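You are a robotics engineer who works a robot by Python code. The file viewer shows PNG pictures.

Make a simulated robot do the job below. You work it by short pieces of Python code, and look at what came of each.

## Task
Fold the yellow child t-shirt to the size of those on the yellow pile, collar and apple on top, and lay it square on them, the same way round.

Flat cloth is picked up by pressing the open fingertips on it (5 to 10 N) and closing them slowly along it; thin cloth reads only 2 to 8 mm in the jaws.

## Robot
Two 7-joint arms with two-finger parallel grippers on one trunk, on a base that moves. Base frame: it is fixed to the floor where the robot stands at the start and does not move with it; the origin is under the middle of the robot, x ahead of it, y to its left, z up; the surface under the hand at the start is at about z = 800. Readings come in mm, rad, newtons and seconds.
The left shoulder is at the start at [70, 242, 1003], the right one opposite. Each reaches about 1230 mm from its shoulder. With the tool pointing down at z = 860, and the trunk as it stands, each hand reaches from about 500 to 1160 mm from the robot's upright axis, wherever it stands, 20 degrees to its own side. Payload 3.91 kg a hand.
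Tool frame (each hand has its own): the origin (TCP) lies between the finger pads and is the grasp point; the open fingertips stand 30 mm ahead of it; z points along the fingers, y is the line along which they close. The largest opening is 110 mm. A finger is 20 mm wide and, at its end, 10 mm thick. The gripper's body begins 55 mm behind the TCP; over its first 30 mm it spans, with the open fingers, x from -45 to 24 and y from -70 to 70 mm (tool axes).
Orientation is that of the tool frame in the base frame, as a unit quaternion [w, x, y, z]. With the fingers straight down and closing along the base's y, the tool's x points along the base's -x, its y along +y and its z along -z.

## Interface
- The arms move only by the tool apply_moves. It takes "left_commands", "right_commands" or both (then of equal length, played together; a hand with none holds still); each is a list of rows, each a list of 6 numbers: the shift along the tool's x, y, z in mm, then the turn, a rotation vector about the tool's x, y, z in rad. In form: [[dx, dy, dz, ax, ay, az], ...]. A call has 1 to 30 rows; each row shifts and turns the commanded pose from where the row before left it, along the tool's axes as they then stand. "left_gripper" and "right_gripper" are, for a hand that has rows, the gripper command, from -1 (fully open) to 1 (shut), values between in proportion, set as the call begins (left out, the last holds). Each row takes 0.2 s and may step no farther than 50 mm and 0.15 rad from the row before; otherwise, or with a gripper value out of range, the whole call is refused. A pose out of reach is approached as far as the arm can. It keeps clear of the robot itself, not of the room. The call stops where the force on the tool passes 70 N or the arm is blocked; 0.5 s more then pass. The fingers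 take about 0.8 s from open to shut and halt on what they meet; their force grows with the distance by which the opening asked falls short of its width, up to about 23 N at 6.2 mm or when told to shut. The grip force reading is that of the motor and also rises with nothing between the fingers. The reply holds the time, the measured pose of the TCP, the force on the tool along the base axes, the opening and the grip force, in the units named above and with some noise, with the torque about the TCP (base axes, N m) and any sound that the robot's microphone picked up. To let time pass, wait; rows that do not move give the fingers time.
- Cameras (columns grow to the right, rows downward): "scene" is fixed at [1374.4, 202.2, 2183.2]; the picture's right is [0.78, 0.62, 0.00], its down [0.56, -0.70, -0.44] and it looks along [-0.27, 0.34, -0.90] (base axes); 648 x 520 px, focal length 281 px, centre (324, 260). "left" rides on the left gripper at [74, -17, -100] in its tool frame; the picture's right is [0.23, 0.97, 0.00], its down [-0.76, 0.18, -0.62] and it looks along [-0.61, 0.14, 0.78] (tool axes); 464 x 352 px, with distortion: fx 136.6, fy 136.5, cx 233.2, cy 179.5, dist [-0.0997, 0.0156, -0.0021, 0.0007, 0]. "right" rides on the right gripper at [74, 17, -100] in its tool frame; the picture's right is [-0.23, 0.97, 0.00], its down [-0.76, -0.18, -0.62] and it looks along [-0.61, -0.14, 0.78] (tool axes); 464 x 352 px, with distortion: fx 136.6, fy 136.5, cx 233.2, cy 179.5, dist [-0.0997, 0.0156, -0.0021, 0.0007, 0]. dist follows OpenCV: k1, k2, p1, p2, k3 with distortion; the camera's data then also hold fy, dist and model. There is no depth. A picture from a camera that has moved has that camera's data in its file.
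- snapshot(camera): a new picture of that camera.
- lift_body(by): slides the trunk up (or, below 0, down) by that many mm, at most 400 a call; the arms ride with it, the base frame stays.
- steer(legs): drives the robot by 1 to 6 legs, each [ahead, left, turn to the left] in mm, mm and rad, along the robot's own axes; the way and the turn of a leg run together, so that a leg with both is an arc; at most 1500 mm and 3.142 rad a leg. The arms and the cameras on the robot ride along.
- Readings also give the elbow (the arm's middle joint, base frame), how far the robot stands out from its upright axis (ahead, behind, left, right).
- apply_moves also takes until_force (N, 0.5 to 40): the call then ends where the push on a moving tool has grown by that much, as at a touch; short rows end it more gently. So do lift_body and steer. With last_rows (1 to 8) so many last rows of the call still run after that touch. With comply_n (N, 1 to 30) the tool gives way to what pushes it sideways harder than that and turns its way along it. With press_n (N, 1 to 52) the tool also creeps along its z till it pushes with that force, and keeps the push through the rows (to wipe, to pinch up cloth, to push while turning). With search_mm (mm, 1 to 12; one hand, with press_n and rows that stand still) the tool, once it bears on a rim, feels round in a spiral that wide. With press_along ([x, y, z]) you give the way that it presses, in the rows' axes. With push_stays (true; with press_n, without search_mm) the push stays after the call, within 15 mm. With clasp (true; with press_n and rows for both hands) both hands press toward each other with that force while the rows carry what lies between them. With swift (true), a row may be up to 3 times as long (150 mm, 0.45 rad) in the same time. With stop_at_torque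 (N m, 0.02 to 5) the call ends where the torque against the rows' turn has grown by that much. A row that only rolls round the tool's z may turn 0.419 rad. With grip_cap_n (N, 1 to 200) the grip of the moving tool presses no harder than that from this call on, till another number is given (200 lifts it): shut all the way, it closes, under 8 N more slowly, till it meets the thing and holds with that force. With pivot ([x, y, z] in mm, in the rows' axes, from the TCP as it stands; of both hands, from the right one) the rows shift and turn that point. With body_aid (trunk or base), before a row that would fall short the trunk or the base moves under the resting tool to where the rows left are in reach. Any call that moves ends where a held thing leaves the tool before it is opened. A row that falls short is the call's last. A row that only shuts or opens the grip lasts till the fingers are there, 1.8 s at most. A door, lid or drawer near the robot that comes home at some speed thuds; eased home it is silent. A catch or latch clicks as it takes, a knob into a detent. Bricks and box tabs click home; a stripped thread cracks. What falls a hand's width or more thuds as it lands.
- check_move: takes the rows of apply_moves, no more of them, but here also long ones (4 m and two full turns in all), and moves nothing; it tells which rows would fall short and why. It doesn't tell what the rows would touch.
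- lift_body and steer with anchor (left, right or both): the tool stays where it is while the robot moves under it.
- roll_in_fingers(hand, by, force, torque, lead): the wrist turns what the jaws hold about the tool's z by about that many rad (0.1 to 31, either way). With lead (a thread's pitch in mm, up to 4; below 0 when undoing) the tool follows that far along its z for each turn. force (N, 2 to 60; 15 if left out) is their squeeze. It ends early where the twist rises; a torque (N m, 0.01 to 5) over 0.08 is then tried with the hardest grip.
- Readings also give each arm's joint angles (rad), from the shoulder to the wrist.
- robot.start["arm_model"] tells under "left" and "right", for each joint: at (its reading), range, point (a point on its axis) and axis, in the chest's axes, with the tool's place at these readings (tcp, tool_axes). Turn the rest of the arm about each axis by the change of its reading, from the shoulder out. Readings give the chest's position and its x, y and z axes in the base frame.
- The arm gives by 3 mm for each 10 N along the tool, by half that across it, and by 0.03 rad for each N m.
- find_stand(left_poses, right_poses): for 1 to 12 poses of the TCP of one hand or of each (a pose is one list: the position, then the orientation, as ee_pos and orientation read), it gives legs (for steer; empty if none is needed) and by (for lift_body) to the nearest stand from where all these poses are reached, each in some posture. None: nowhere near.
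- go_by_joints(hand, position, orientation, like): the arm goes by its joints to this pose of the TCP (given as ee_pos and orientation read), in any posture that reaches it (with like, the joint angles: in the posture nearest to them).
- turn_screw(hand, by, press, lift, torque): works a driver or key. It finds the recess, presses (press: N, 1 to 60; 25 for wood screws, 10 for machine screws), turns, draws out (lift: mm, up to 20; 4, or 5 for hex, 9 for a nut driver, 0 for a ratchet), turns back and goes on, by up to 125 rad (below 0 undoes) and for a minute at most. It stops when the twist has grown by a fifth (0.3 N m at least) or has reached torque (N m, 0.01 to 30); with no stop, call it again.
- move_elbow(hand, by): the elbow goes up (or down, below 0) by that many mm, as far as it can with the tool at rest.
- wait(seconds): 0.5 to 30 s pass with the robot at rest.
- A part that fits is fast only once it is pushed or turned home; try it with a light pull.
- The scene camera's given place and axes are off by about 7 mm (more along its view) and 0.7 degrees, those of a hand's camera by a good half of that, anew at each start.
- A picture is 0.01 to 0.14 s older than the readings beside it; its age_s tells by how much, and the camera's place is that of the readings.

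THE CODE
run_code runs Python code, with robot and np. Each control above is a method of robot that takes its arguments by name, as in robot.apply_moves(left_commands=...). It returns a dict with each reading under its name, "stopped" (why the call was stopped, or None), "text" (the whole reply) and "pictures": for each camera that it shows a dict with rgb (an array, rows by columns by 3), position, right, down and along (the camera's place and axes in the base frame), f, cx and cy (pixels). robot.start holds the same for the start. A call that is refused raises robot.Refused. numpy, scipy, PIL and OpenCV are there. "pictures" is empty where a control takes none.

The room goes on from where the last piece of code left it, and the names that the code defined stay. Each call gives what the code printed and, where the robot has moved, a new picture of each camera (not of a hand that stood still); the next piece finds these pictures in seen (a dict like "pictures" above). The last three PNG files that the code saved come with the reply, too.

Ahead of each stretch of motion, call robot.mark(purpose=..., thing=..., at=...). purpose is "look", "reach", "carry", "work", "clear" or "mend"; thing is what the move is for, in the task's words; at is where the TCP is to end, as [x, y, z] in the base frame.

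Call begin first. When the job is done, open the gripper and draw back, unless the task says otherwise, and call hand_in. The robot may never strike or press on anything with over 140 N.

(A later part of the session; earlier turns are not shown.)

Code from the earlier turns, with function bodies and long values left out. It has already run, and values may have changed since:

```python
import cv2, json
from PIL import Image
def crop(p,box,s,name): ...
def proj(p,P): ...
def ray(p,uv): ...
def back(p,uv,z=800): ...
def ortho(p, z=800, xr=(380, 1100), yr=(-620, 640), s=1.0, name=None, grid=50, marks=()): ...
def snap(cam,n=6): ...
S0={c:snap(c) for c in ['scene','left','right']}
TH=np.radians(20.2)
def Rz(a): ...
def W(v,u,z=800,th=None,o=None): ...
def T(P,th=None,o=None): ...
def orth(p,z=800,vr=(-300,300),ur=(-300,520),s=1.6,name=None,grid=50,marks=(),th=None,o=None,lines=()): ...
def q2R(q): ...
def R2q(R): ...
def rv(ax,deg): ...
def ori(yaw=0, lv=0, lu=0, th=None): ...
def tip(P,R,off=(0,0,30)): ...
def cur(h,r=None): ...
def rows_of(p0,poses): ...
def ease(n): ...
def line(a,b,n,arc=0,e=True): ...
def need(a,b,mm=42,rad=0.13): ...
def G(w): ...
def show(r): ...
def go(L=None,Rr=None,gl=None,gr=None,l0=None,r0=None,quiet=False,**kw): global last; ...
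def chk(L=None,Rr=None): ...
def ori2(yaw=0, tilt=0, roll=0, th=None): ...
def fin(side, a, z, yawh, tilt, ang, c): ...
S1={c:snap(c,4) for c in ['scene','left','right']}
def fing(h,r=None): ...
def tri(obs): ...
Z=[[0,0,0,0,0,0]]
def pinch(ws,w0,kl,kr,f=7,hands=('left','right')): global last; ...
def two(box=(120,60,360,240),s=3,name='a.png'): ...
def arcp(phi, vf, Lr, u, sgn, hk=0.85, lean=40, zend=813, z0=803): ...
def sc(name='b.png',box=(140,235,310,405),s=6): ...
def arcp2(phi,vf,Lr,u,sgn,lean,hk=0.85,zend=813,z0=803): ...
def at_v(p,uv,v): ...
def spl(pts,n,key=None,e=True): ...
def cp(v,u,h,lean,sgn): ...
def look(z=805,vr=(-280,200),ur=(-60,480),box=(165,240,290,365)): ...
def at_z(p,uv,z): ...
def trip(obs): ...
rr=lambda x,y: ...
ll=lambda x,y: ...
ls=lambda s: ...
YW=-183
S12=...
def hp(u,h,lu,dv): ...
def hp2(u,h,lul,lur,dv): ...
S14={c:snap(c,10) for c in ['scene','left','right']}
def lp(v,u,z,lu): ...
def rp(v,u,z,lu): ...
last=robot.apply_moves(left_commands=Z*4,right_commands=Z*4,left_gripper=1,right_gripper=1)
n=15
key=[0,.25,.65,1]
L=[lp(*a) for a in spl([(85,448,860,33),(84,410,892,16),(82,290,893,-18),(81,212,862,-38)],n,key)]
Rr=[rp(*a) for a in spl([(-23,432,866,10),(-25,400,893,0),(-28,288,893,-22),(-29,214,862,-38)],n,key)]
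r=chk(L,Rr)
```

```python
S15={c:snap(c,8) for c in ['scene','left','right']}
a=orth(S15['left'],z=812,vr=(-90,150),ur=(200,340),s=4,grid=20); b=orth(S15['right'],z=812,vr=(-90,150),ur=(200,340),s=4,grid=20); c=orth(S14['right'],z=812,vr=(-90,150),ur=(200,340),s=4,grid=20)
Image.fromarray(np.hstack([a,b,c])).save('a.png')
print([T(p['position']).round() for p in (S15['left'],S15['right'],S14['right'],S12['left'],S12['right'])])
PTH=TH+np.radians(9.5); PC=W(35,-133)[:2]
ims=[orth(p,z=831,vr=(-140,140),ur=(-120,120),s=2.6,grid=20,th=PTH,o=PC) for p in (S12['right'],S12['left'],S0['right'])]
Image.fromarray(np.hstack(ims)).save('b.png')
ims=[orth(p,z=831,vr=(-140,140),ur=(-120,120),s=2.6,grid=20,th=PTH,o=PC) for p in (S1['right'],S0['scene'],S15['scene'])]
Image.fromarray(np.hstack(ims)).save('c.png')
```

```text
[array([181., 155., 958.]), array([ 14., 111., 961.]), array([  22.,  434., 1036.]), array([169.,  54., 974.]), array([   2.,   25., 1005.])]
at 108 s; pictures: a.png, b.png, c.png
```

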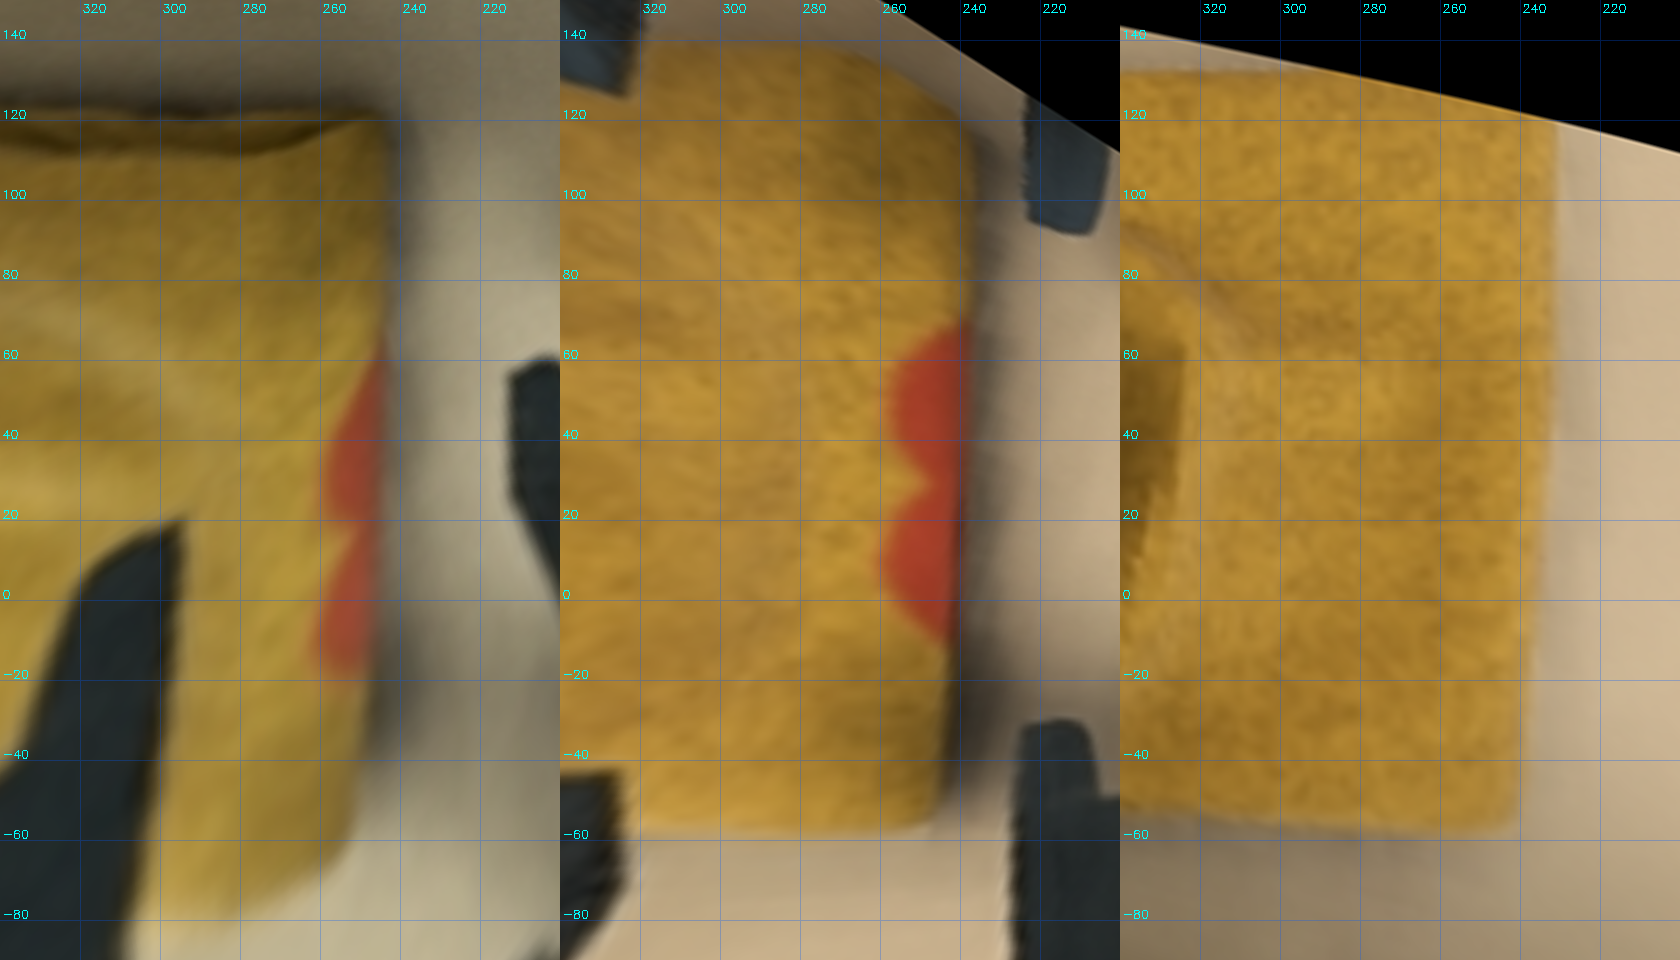

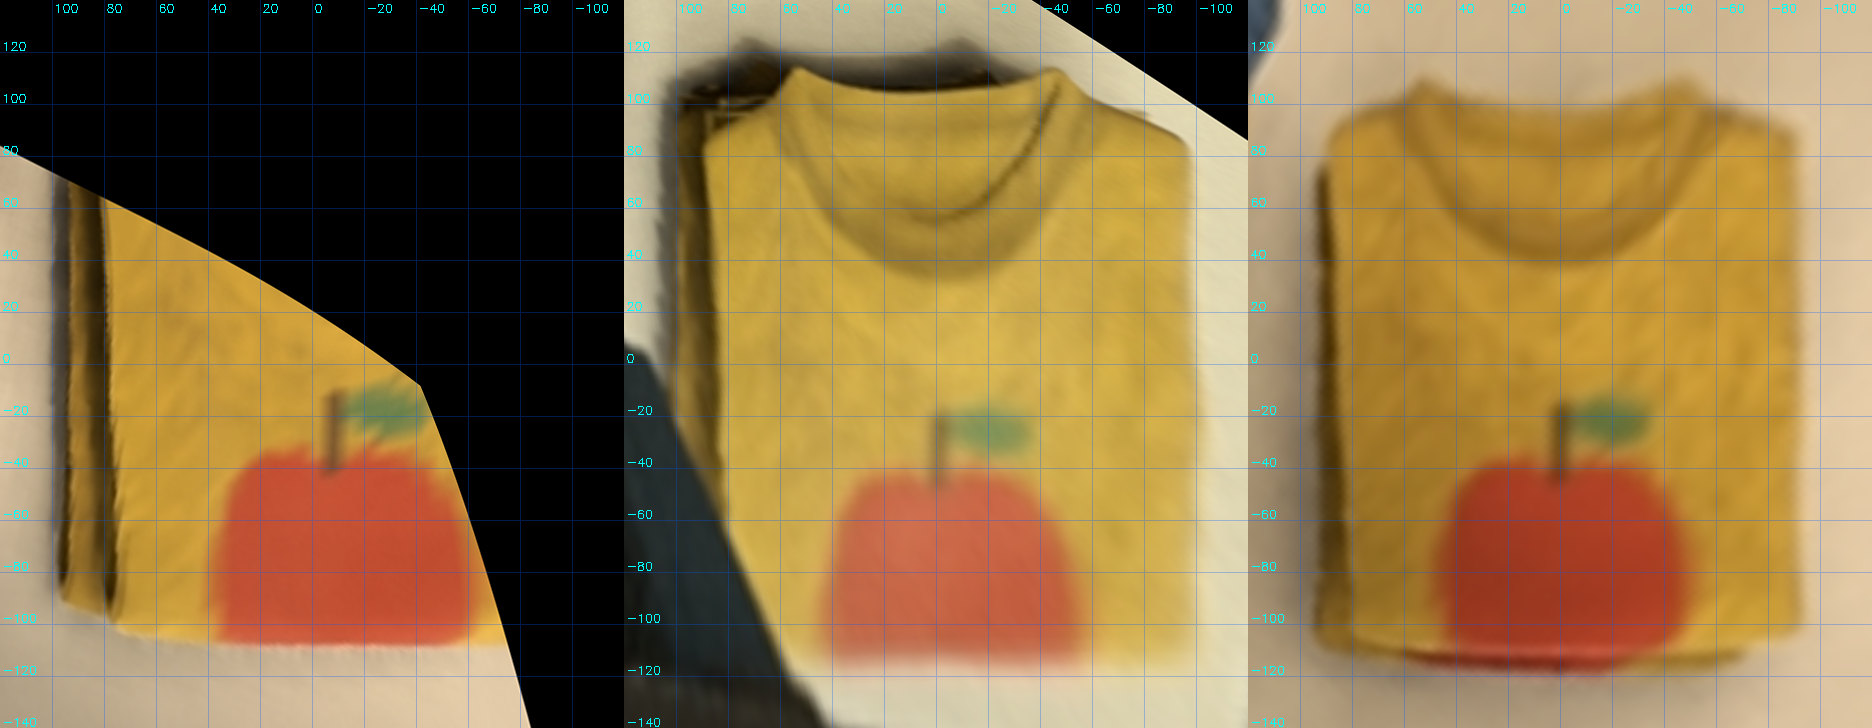

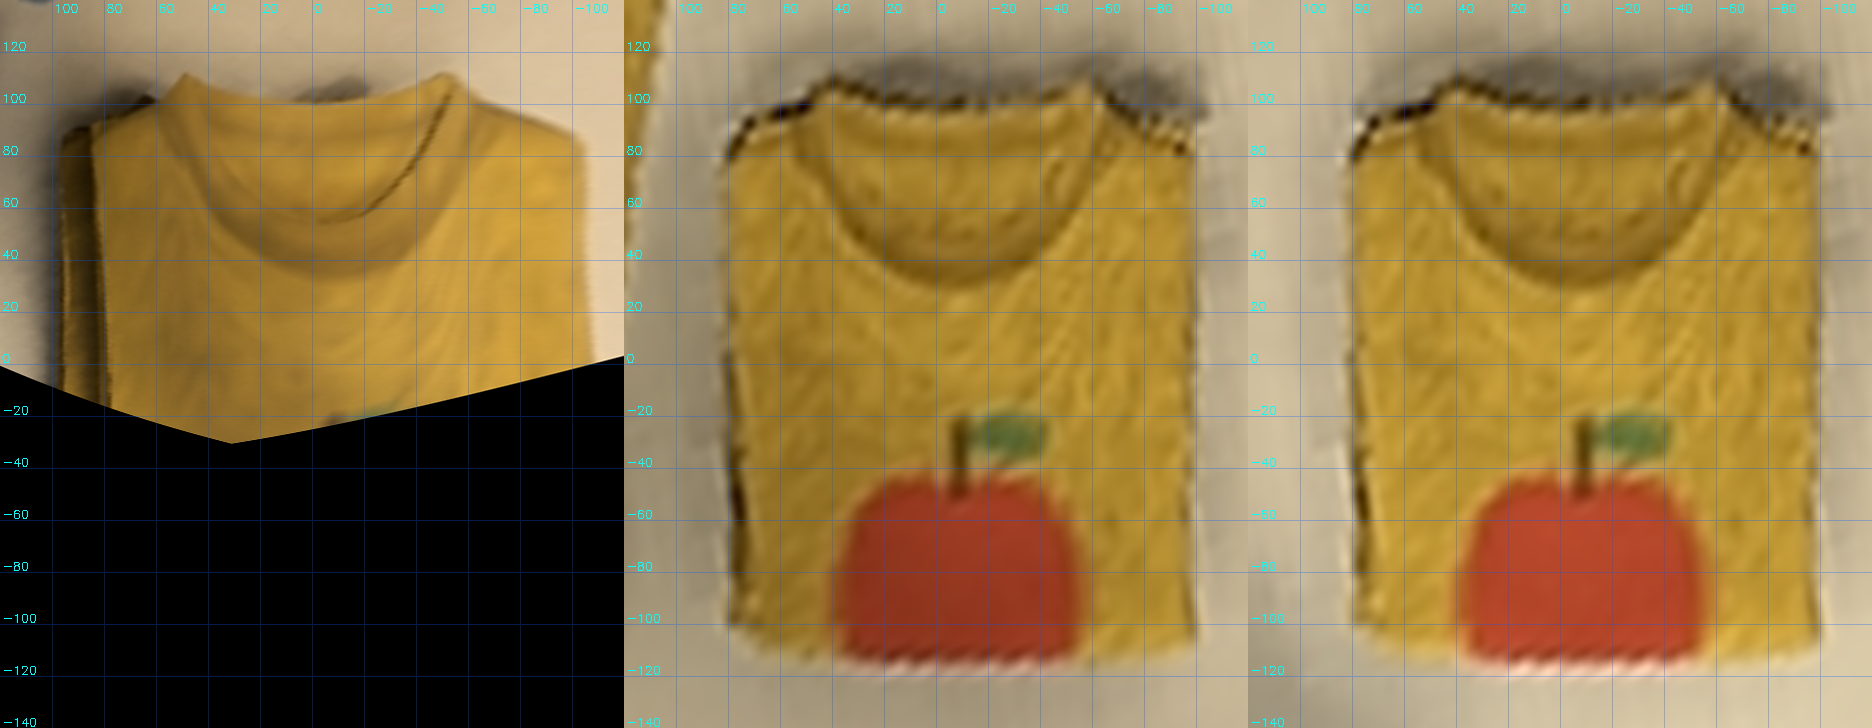

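```python
YW=-182.5
def lowest(pose,w):
    P,R=pose; return min((P+R@np.array([x,y,30]))[2] for x in (-10,10) for y in (w/2+10,-w/2-10))
def bodylow(pose):
    P,R=pose; return min((P+R@np.array([x,y,z]))[2] for x in (-45,24) for y in (70,-70) for z in (-55,-85))
tl=lp(86,255.5,823.5,-45); tr=rp(-24,260,823.5,-45)
print(lowest(tl,36),lowest(tr,36),bodylow(tl),bodylow(tr))
n=7; key=[0,.55,1]
L=[lp(*a) for a in spl([(81,212,862,-38),(85,234,833,-44),(86,255.5,823.5,-45)],n,key)]
Rr=[rp(*a) for a in spl([(-29,214,862,-38),(-25,238,833,-44),(-24,260,823.5,-45)],n,key)]
robot.mark(purpose='reach',thing='folded edge of the yellow t-shirt',at=[float(a) for a in L[-1][0]])
r=chk(L,Rr)
if 'every row' in r['text']:
    go(L,Rr,gl=38,gr=38); two((130,0,334,220),4,'c.png')
```

```text
802.1222169864064 802.3799749690406 829.023919996464 827.1699500397343
every row is in reach
t 110.2 stopped None
left tip(v,u,z) [ 85.7 255.8 824.2] F [-0.2, -0.2, -1.0] open 38.0 grip 0.0 q [1.566, 0.567, -2.079, 1.477, 1.593, -1.868, -1.838]
right tip(v,u,z) [-24.1 259.5 823.5] F [0.0, -0.5, -0.1] open 38.0 grip 0.0 q [1.061, 0.295, -1.471, 1.717, -1.831, 0.805, 1.075]
at 110 s; pictures: scene, right, left, c.png
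```

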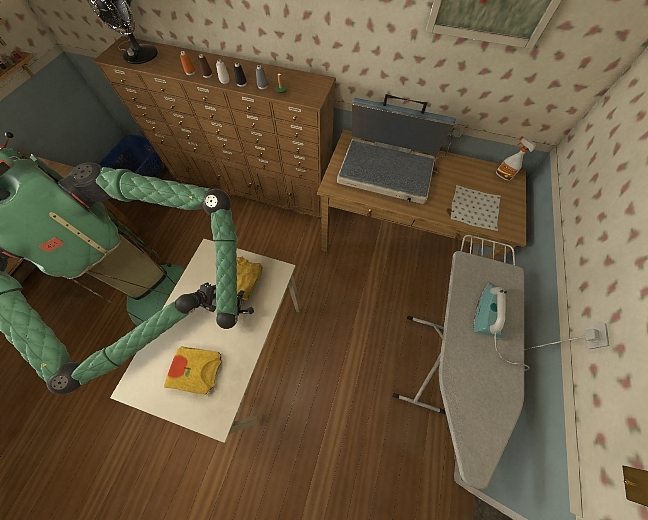

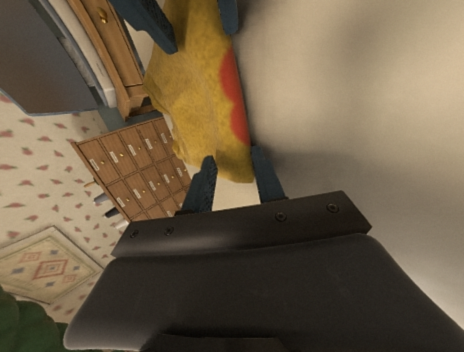

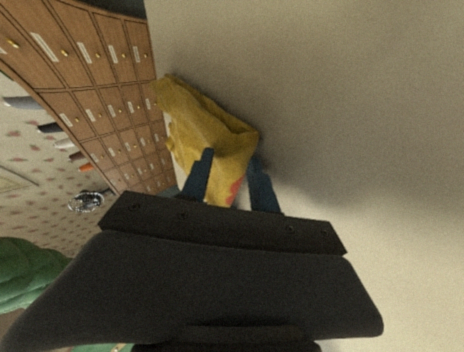

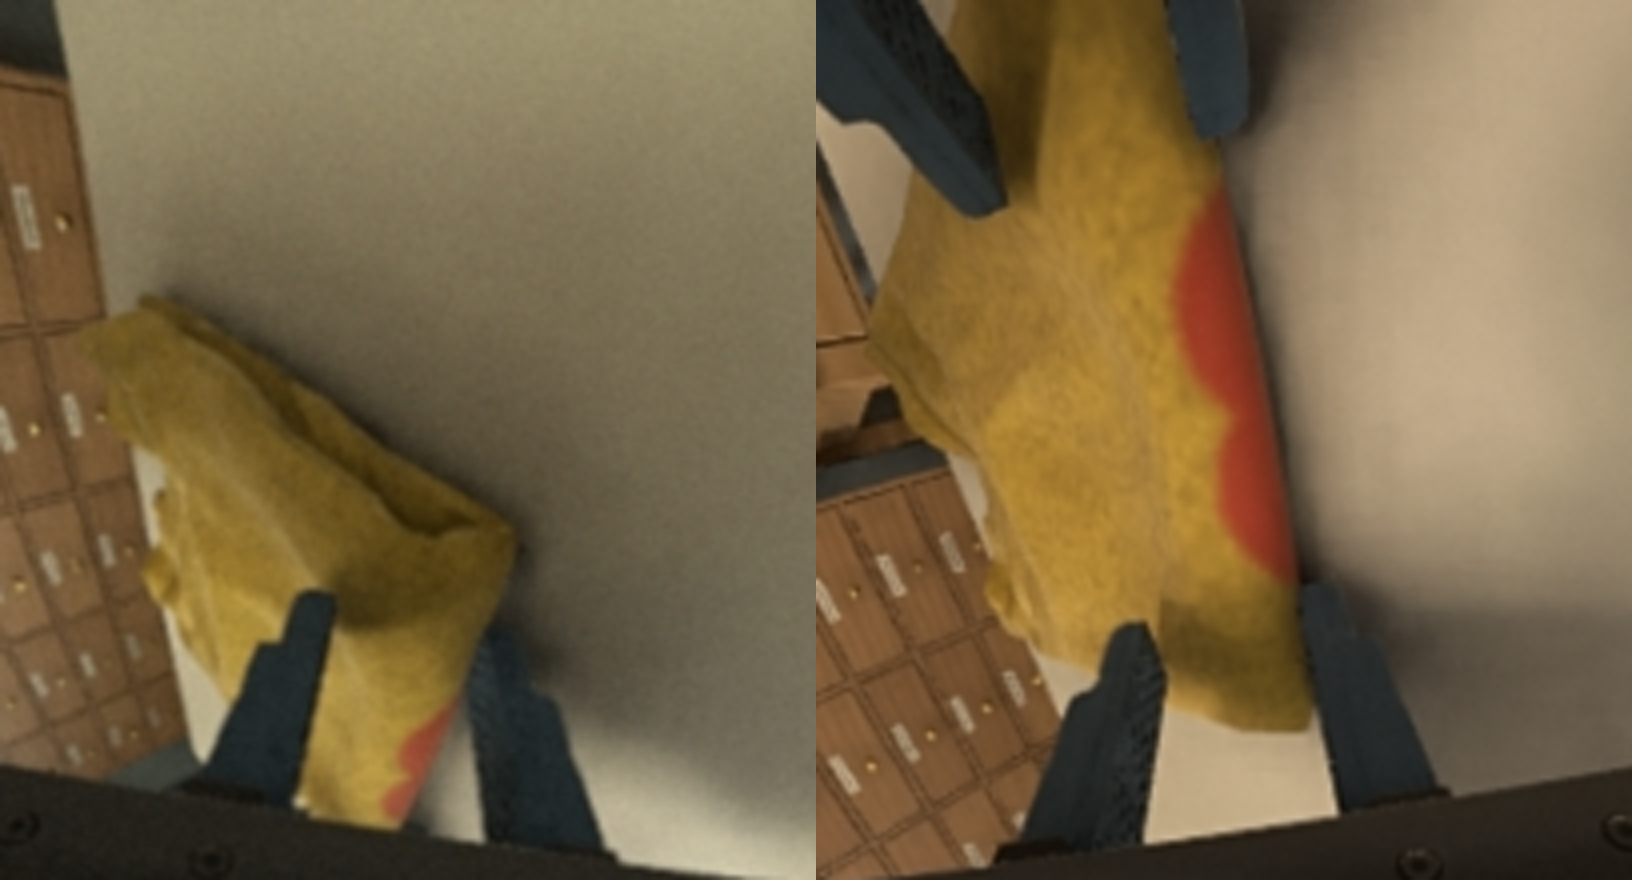

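```python
robot.mark(purpose='work',thing='grip the folded edge of the yellow t-shirt',at=last['left_ee_pos'])
for w,(u,z) in [(26,(254,820.3)),(15,(252.3,817.2)),(0,(251,815.2))]:
    a=lp(86,u,z,-45); b=rp(-24,u+4.5,z,-45); k=3 if w else 5
    go([cur('left')]+[a]*(k-1),[cur('right')]+[b]*(k-1),gl=w,gr=w,quiet=True)
    print([(last[h+'_opening'],last[h+'_grip_force'],last[h+'_contact_force']) for h in ('left','right')])
show(last); two((130,0,334,220),4,'c.png')
```

```text
[(26.0, 0.0, [-0.3, -0.1, -1.0]), (26.0, 0.0, [0.0, -0.1, -0.2])]
[(15.1, 0.3, [-0.3, -0.1, -0.7]), (15.2, 0.1, [0.0, -0.9, -0.4])]
[(7.6, 8.1, [-0.1, -0.2, 0.3]), (7.3, 6.8, [0.2, -0.6, 0.7])]
t 124.0 stopped None
left tip(v,u,z) [ 85.8 251.3 815.6] F [-0.1, -0.2, 0.3] open 7.6 grip 8.1 q [1.552, 0.56, -2.073, 1.466, 1.588, -1.857, -1.84]
right tip(v,u,z) [-24.2 256.1 815.5] F [0.2, -0.6, 0.7] open 7.3 grip 6.8 q [1.049, 0.302, -1.473, 1.714, -1.834, 0.791, 1.058]
at 124 s; pictures: scene, right, left, c.png
```

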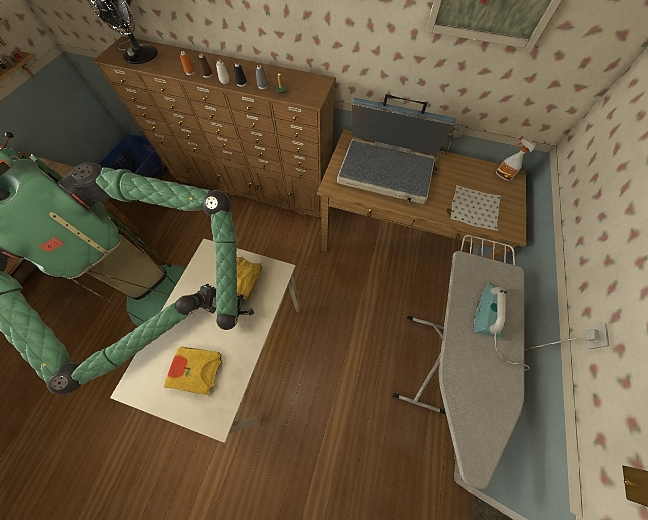

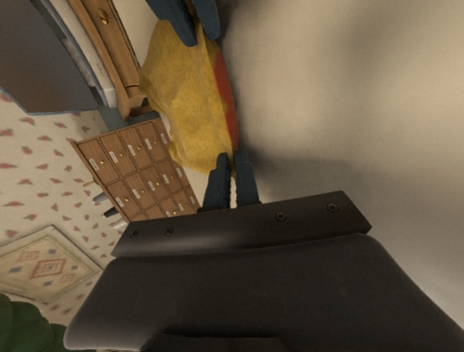

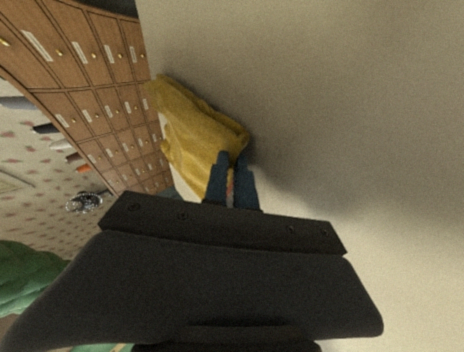

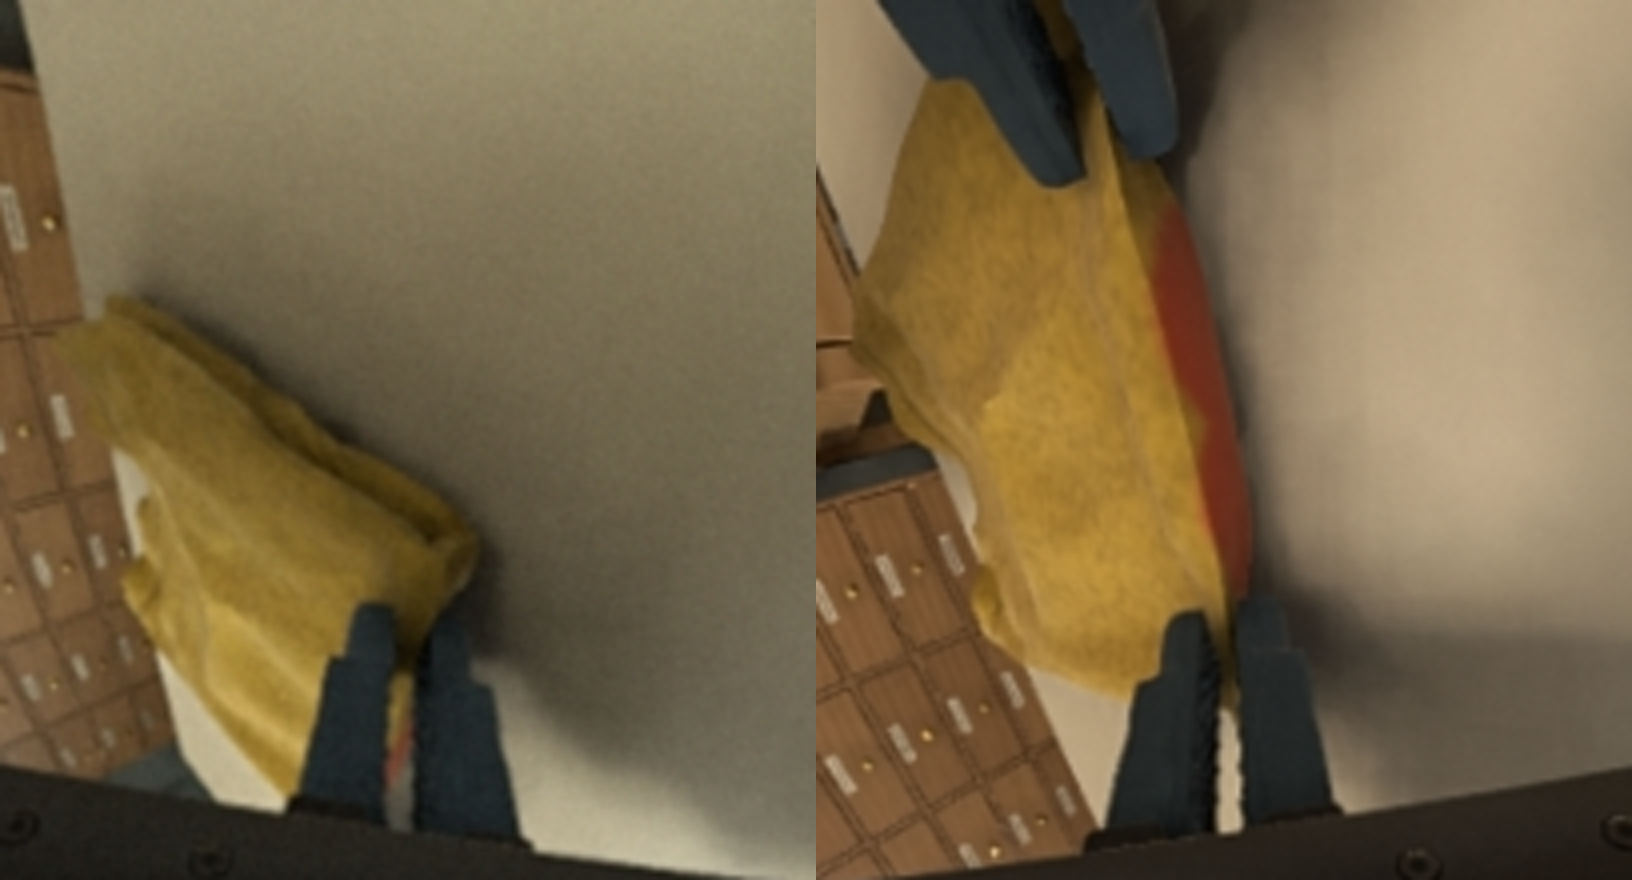

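```python
def pair(c,th,z,lu,half=55):
    return (tip(W(half,0,z,th,np.array(c)),ori(-180,lv=12,lu=lu,th=th)), tip(W(-half,0,z,th,np.array(c)),ori(-180,lv=-12,lu=lu,th=th)))
TB=TH+np.radians(-2.5); TF=PTH+np.pi/2
def onp(a,b,z,lu,dth=0): return pair(W(a,b,0,PTH,PC)[:2],TF+np.radians(dth),z,lu)
n=14
up=[pair(W(31+0.04*(u-253),u)[:2],TB,z,lu) for u,z,lu in spl([(253.7,815.5,-45),(283,885,-32),(318,975,-15),(335,1085,0)],n)]
cm=(W(35,335)[:2]+W(140,0,0,PTH,PC)[:2])/2
rest=[pair(cm,(TB+TF)/2,1095,0),onp(140,-1,1085,0),onp(40,-1,975,20),onp(-104,-1,847,45),onp(-150,-1,880,45)]
r=chk([a for a,b in up+rest],[b for a,b in up+rest])
robot.mark(purpose='carry',thing='folded yellow t-shirt, to the yellow pile',at=[float(a) for a in onp(-104,-1,847,45)[0][0]])
if 'every row' in r['text']:
    go([a for a,b in up],[b for a,b in up],gl=0,gr=0); sc('b.png',(160,200,310,350),7); two((100,40,364,260),3,'c.png')
```

```text
every row is in reach
t 127.3 stopped None
left tip(v,u,z) [  90.1  332.8 1084.3] F [-0.2, -0.2, 0.0] open 6.8 grip 6.4 q [1.805, 1.051, -1.751, 1.77, 1.857, -1.677, -2.115]
right tip(v,u,z) [ -18.8  338.9 1084.3] F [-0.4, 0.1, -0.8] open 6.8 grip 5.6 q [1.62, -0.084, -1.494, 1.616, -1.731, 1.606, 1.389]
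at 128 s; pictures: scene, right, left, b.png, c.png
```

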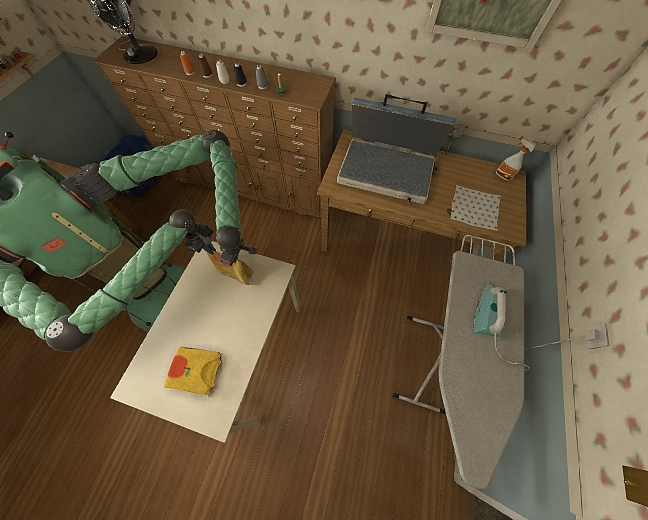

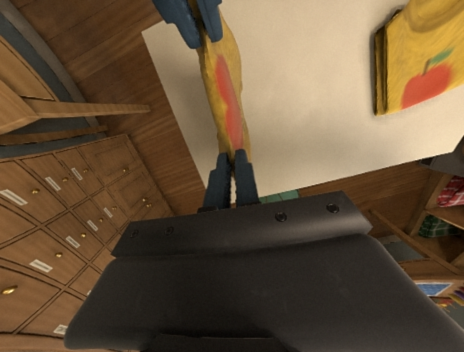

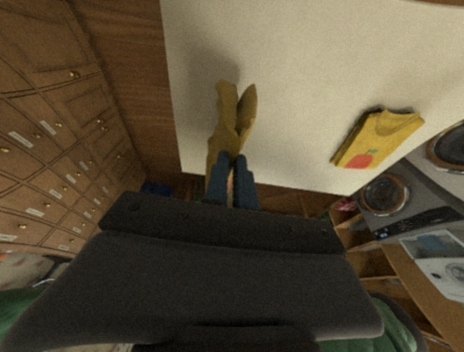

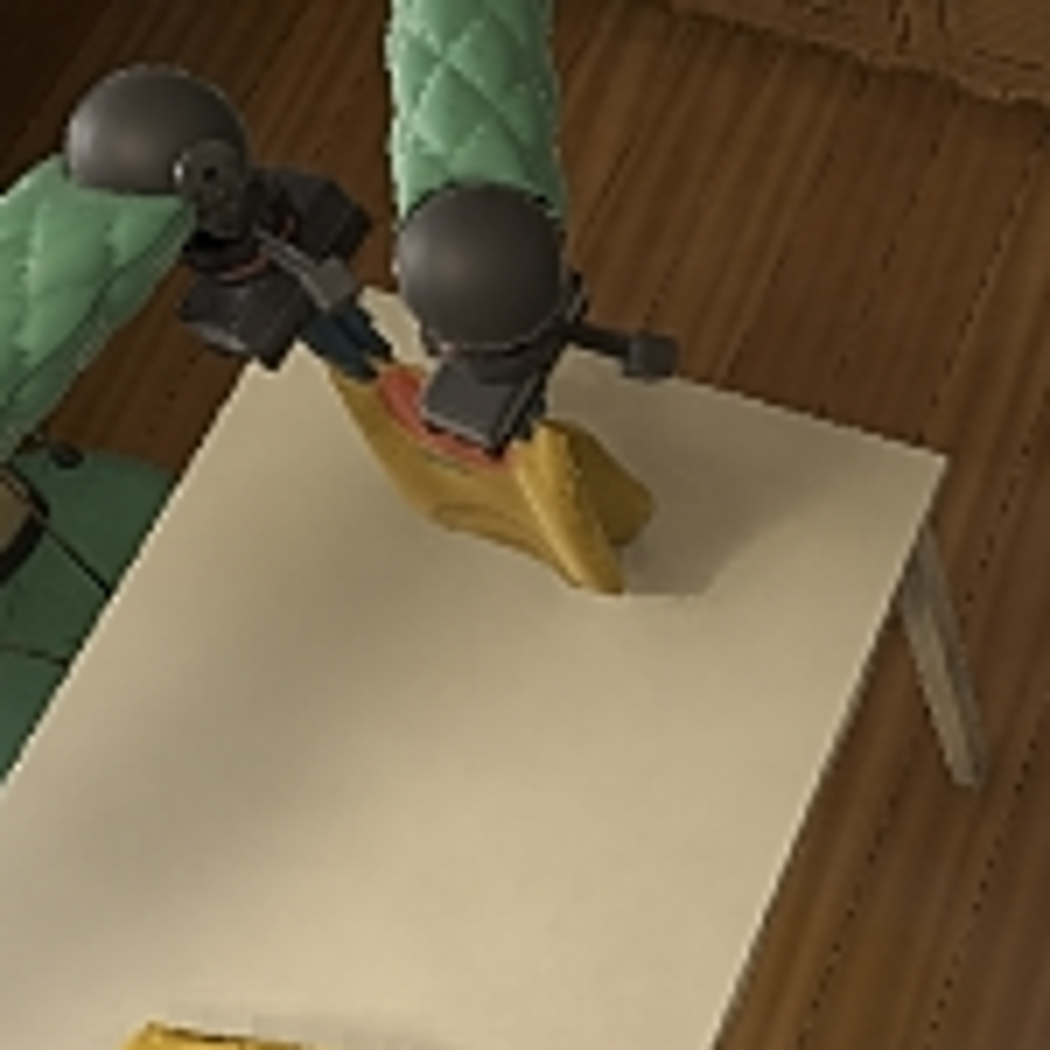

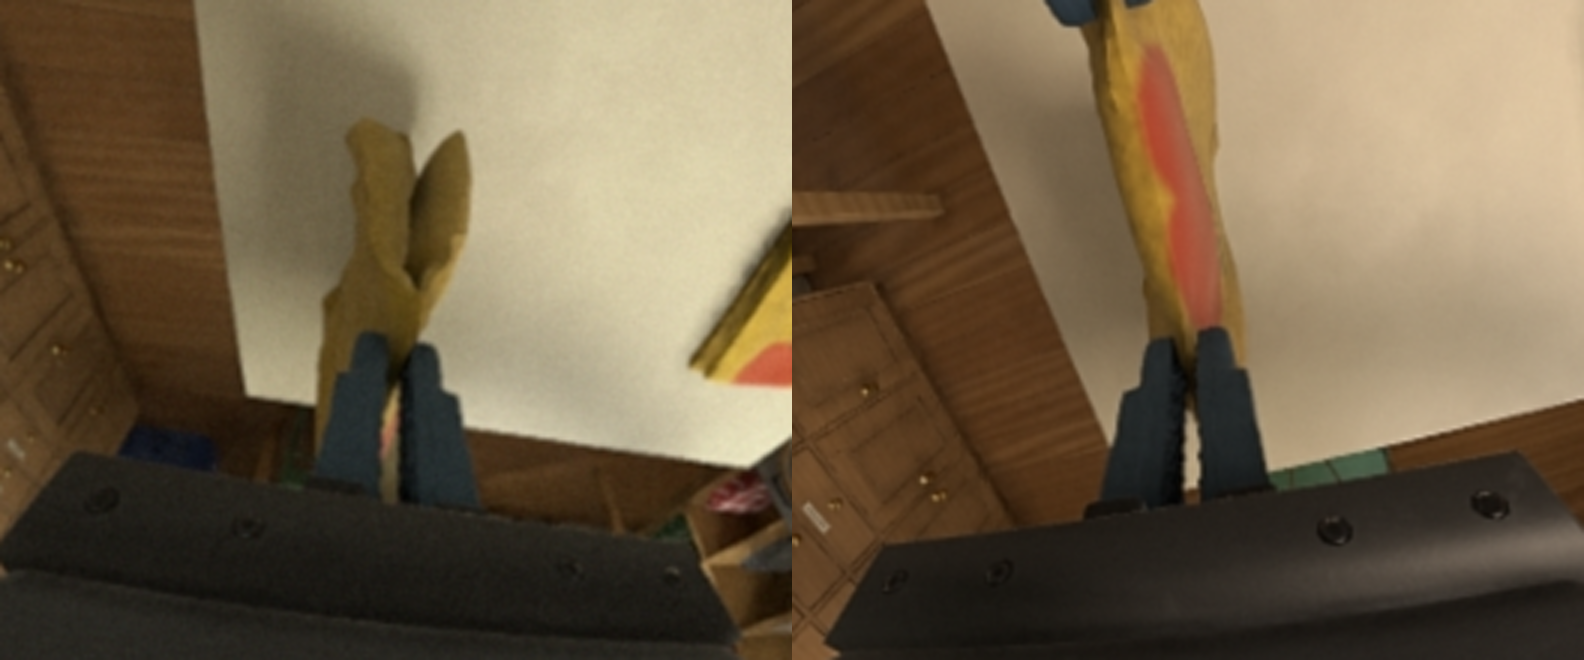

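```python
n=20; e=ease(n); c0=W(35,335)[:2]; c1=W(142,-1,0,PTH,PC)[:2]
PP=[pair(c0+(c1-c0)*s,TB+(TF-TB)*s,1085+14*np.sin(np.pi*s)+2*s,0) for s in e]
r=chk([a for a,b in PP],[b for a,b in PP])
if 'every row' in r['text']:
    go([a for a,b in PP],[b for a,b in PP]); 
    S16={c:snap(c,6) for c in ['scene','left','right']}
    crop(S16['scene'],(130,290,280,440),7,'b.png'); two((100,20,364,240),3,'c.png')
    ims=[orth(S16[c],z=831,vr=(-140,220),ur=(-140,140),s=2.4,grid=20,th=PTH,o=PC) for c in ('left','right')]
    Image.fromarray(np.hstack(ims)).save('a.png')
```

```text
every row is in reach
t 133.2 stopped None
left tip(v,u,z) [ 166.7  -56.6 1086. ] F [0.0, -0.1, -0.1] open 6.4 grip 5.5 q [1.827, 0.457, -1.847, 1.379, 1.861, -1.25, -0.188]
right tip(v,u,z) [ 186.  -164.9 1086.4] F [-0.1, -0.3, -0.6] open 6.5 grip 4.9 q [1.567, 0.302, -1.393, 0.997, -1.473, 1.67, -1.379]
at 134 s; pictures: scene, right, left, b.png, c.png, a.png
```

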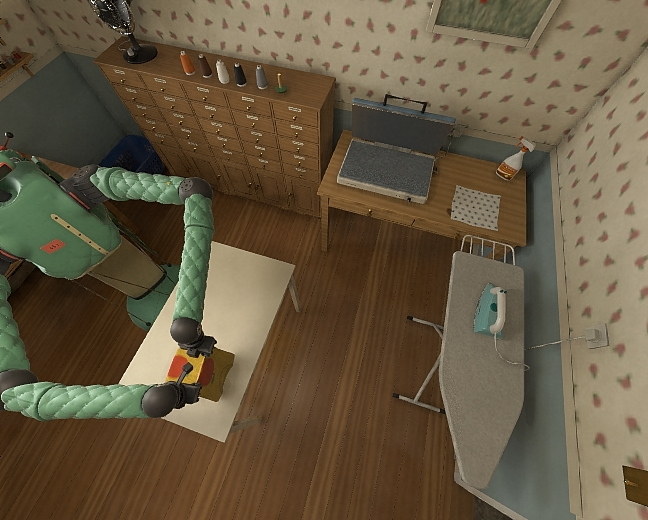

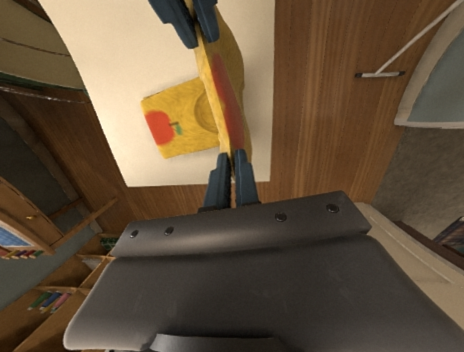

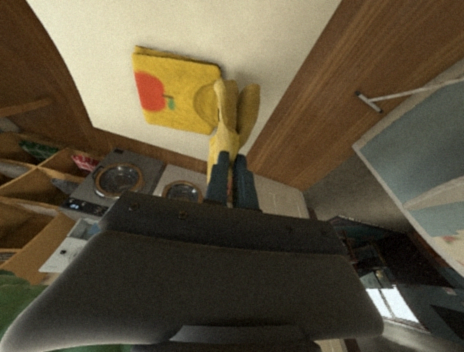

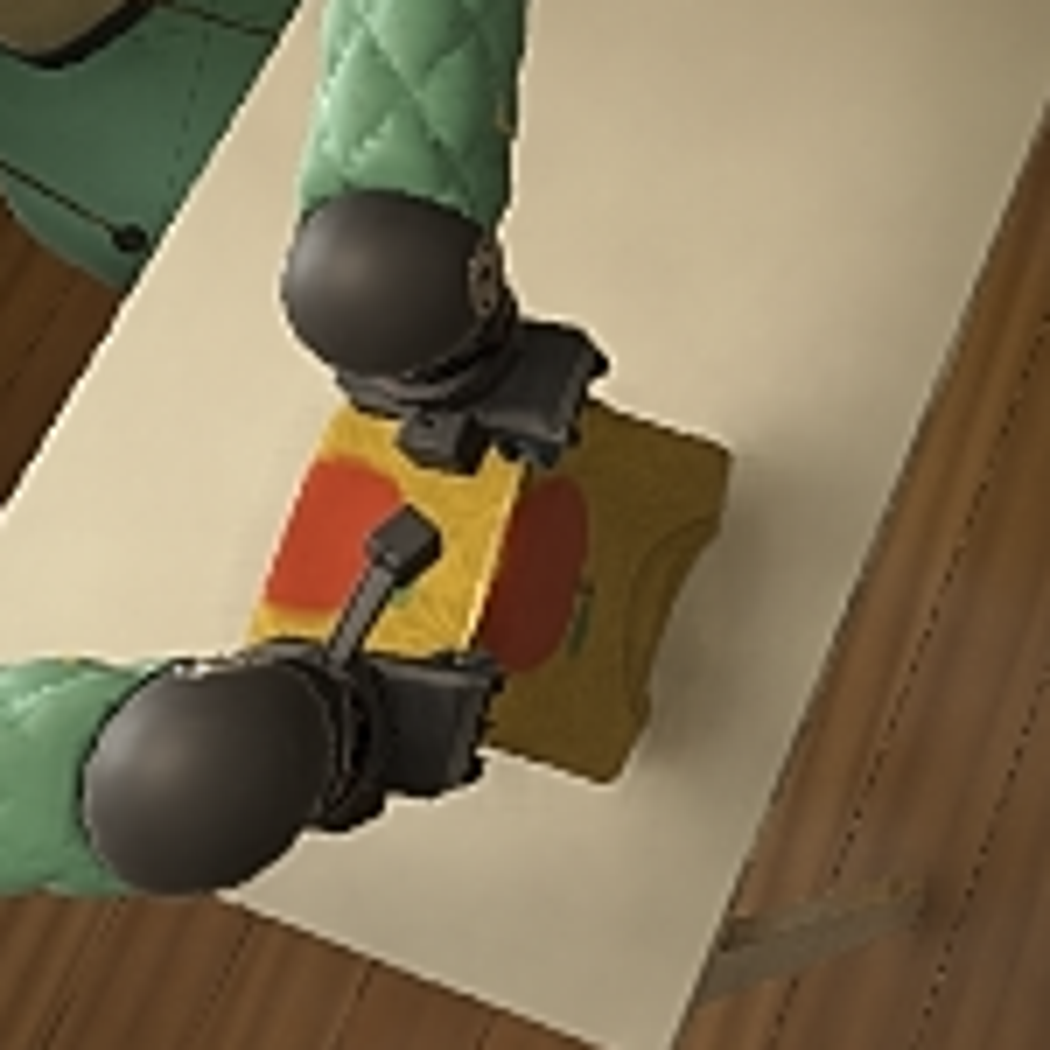

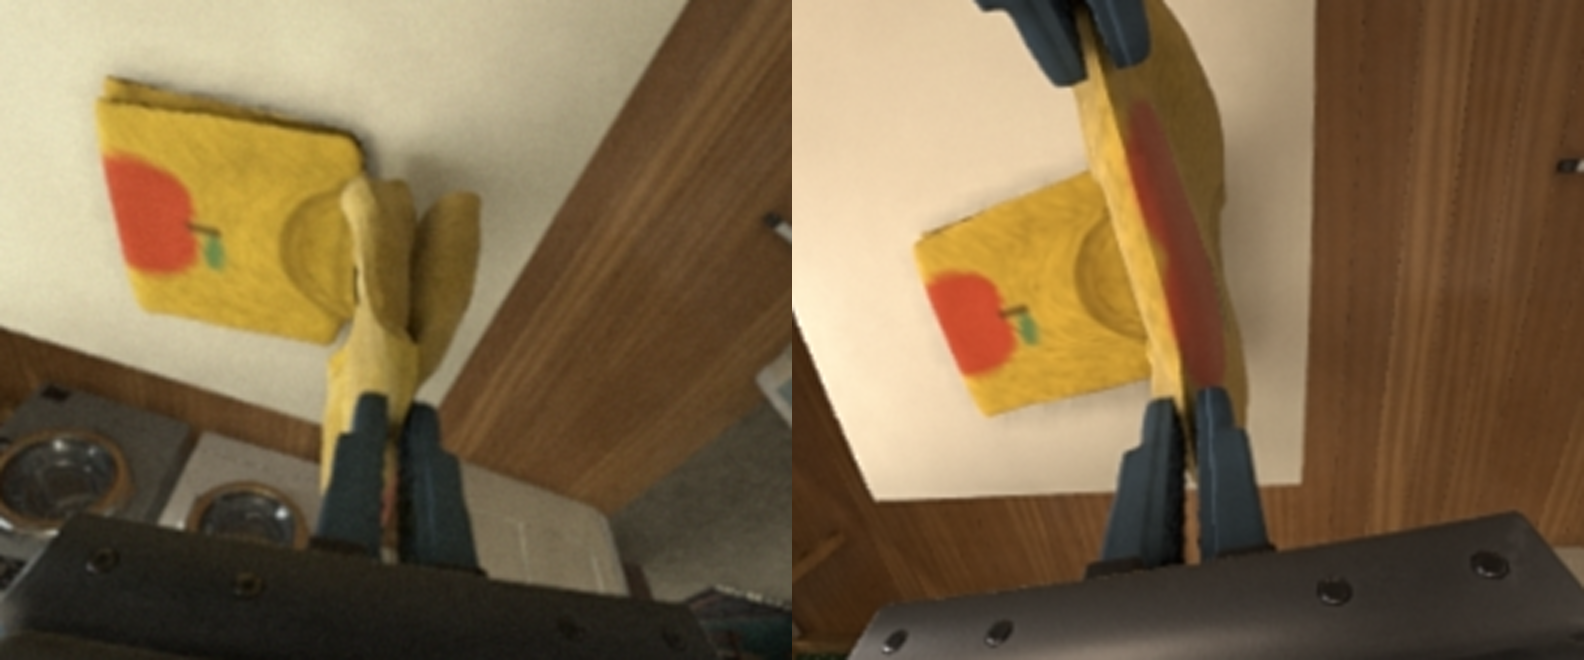

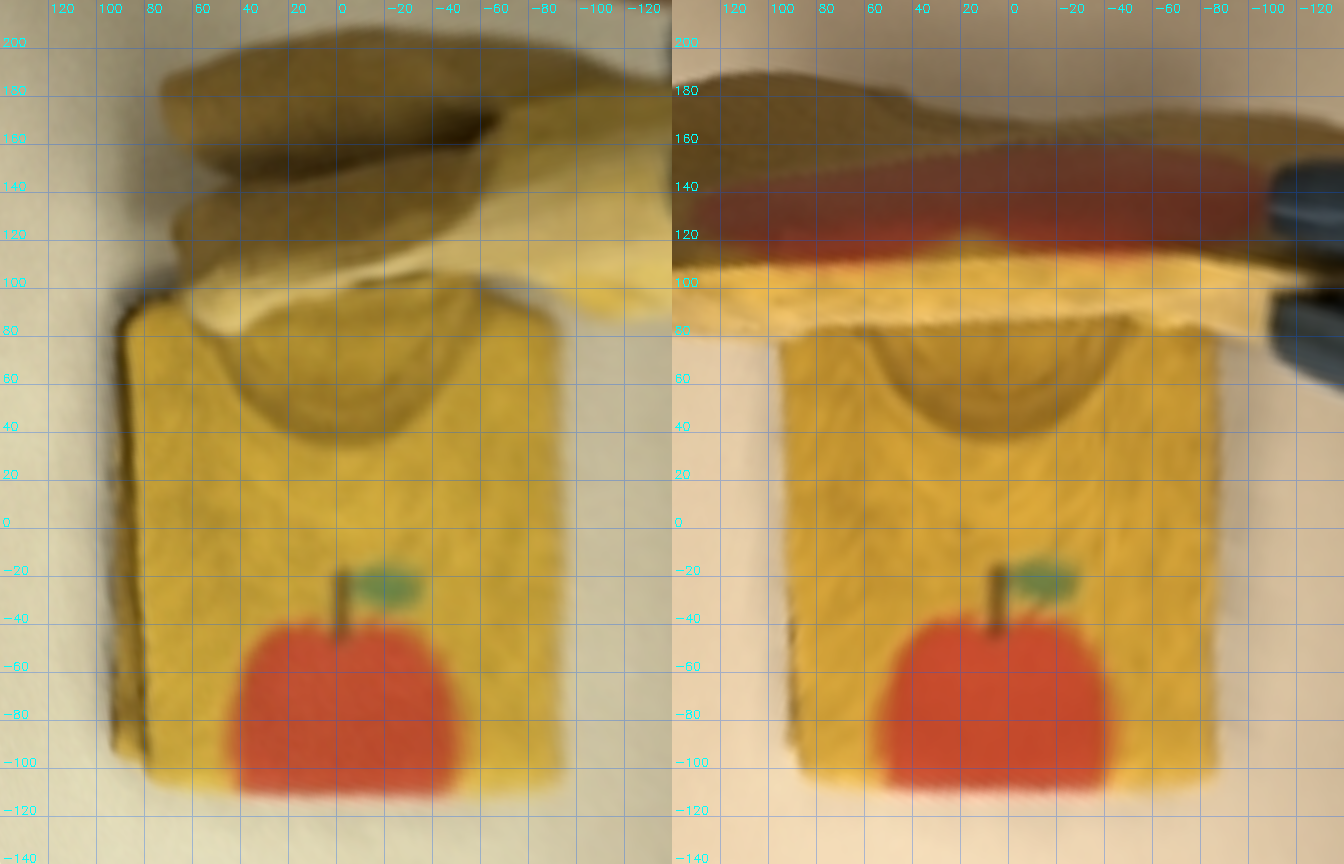

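```python
n=14
PP=[onp(a,0,z,lu) for a,z,lu in spl([(142,1086,0),(165,1052,15),(158,1027,22),(124,1012,27),(50,968,34)],n,[0,.26,.43,.63,1])]
r=chk([a for a,b in PP],[b for a,b in PP])
def plook(z=845,n=6):
    S={c:snap(c,n) for c in ['scene','left','right']}
    crop(S['scene'],(140,310,260,430),8,'b.png'); 
    Image.fromarray(np.hstack([cv2.resize(S[c]['rgb'][0:230,60:440],None,fx=2.4,fy=2.4,interpolation=cv2.INTER_CUBIC) for c in ('left','right')])).save('c.png')
    ims=[orth(S[c],z=z,vr=(-150,190),ur=(-125,125),s=2.4,grid=20,th=PTH,o=PC) for c in ('left','right','scene')]
    Image.fromarray(np.hstack(ims)).save('a.png'); return S
if 'every row' in r['text']:
    go([a for a,b in PP],[b for a,b in PP]); S17=plook()
```

```text
every row is in reach
t 137.8 stopped None
left tip(v,u,z) [ 75.3 -71.3 968.4] F [-0.1, 0.0, 0.0] open 6.2 grip 4.8 q [1.873, 0.367, -2.119, 1.798, 1.065, -1.133, 0.517]
right tip(v,u,z) [  93.8 -180.   968.8] F [0.0, 0.0, -0.1] open 6.3 grip 5.0 q [1.297, 0.703, -1.346, 1.655, -1.801, 0.998, -1.232]
at 138 s; pictures: scene, right, left, b.png, c.png, a.png
```

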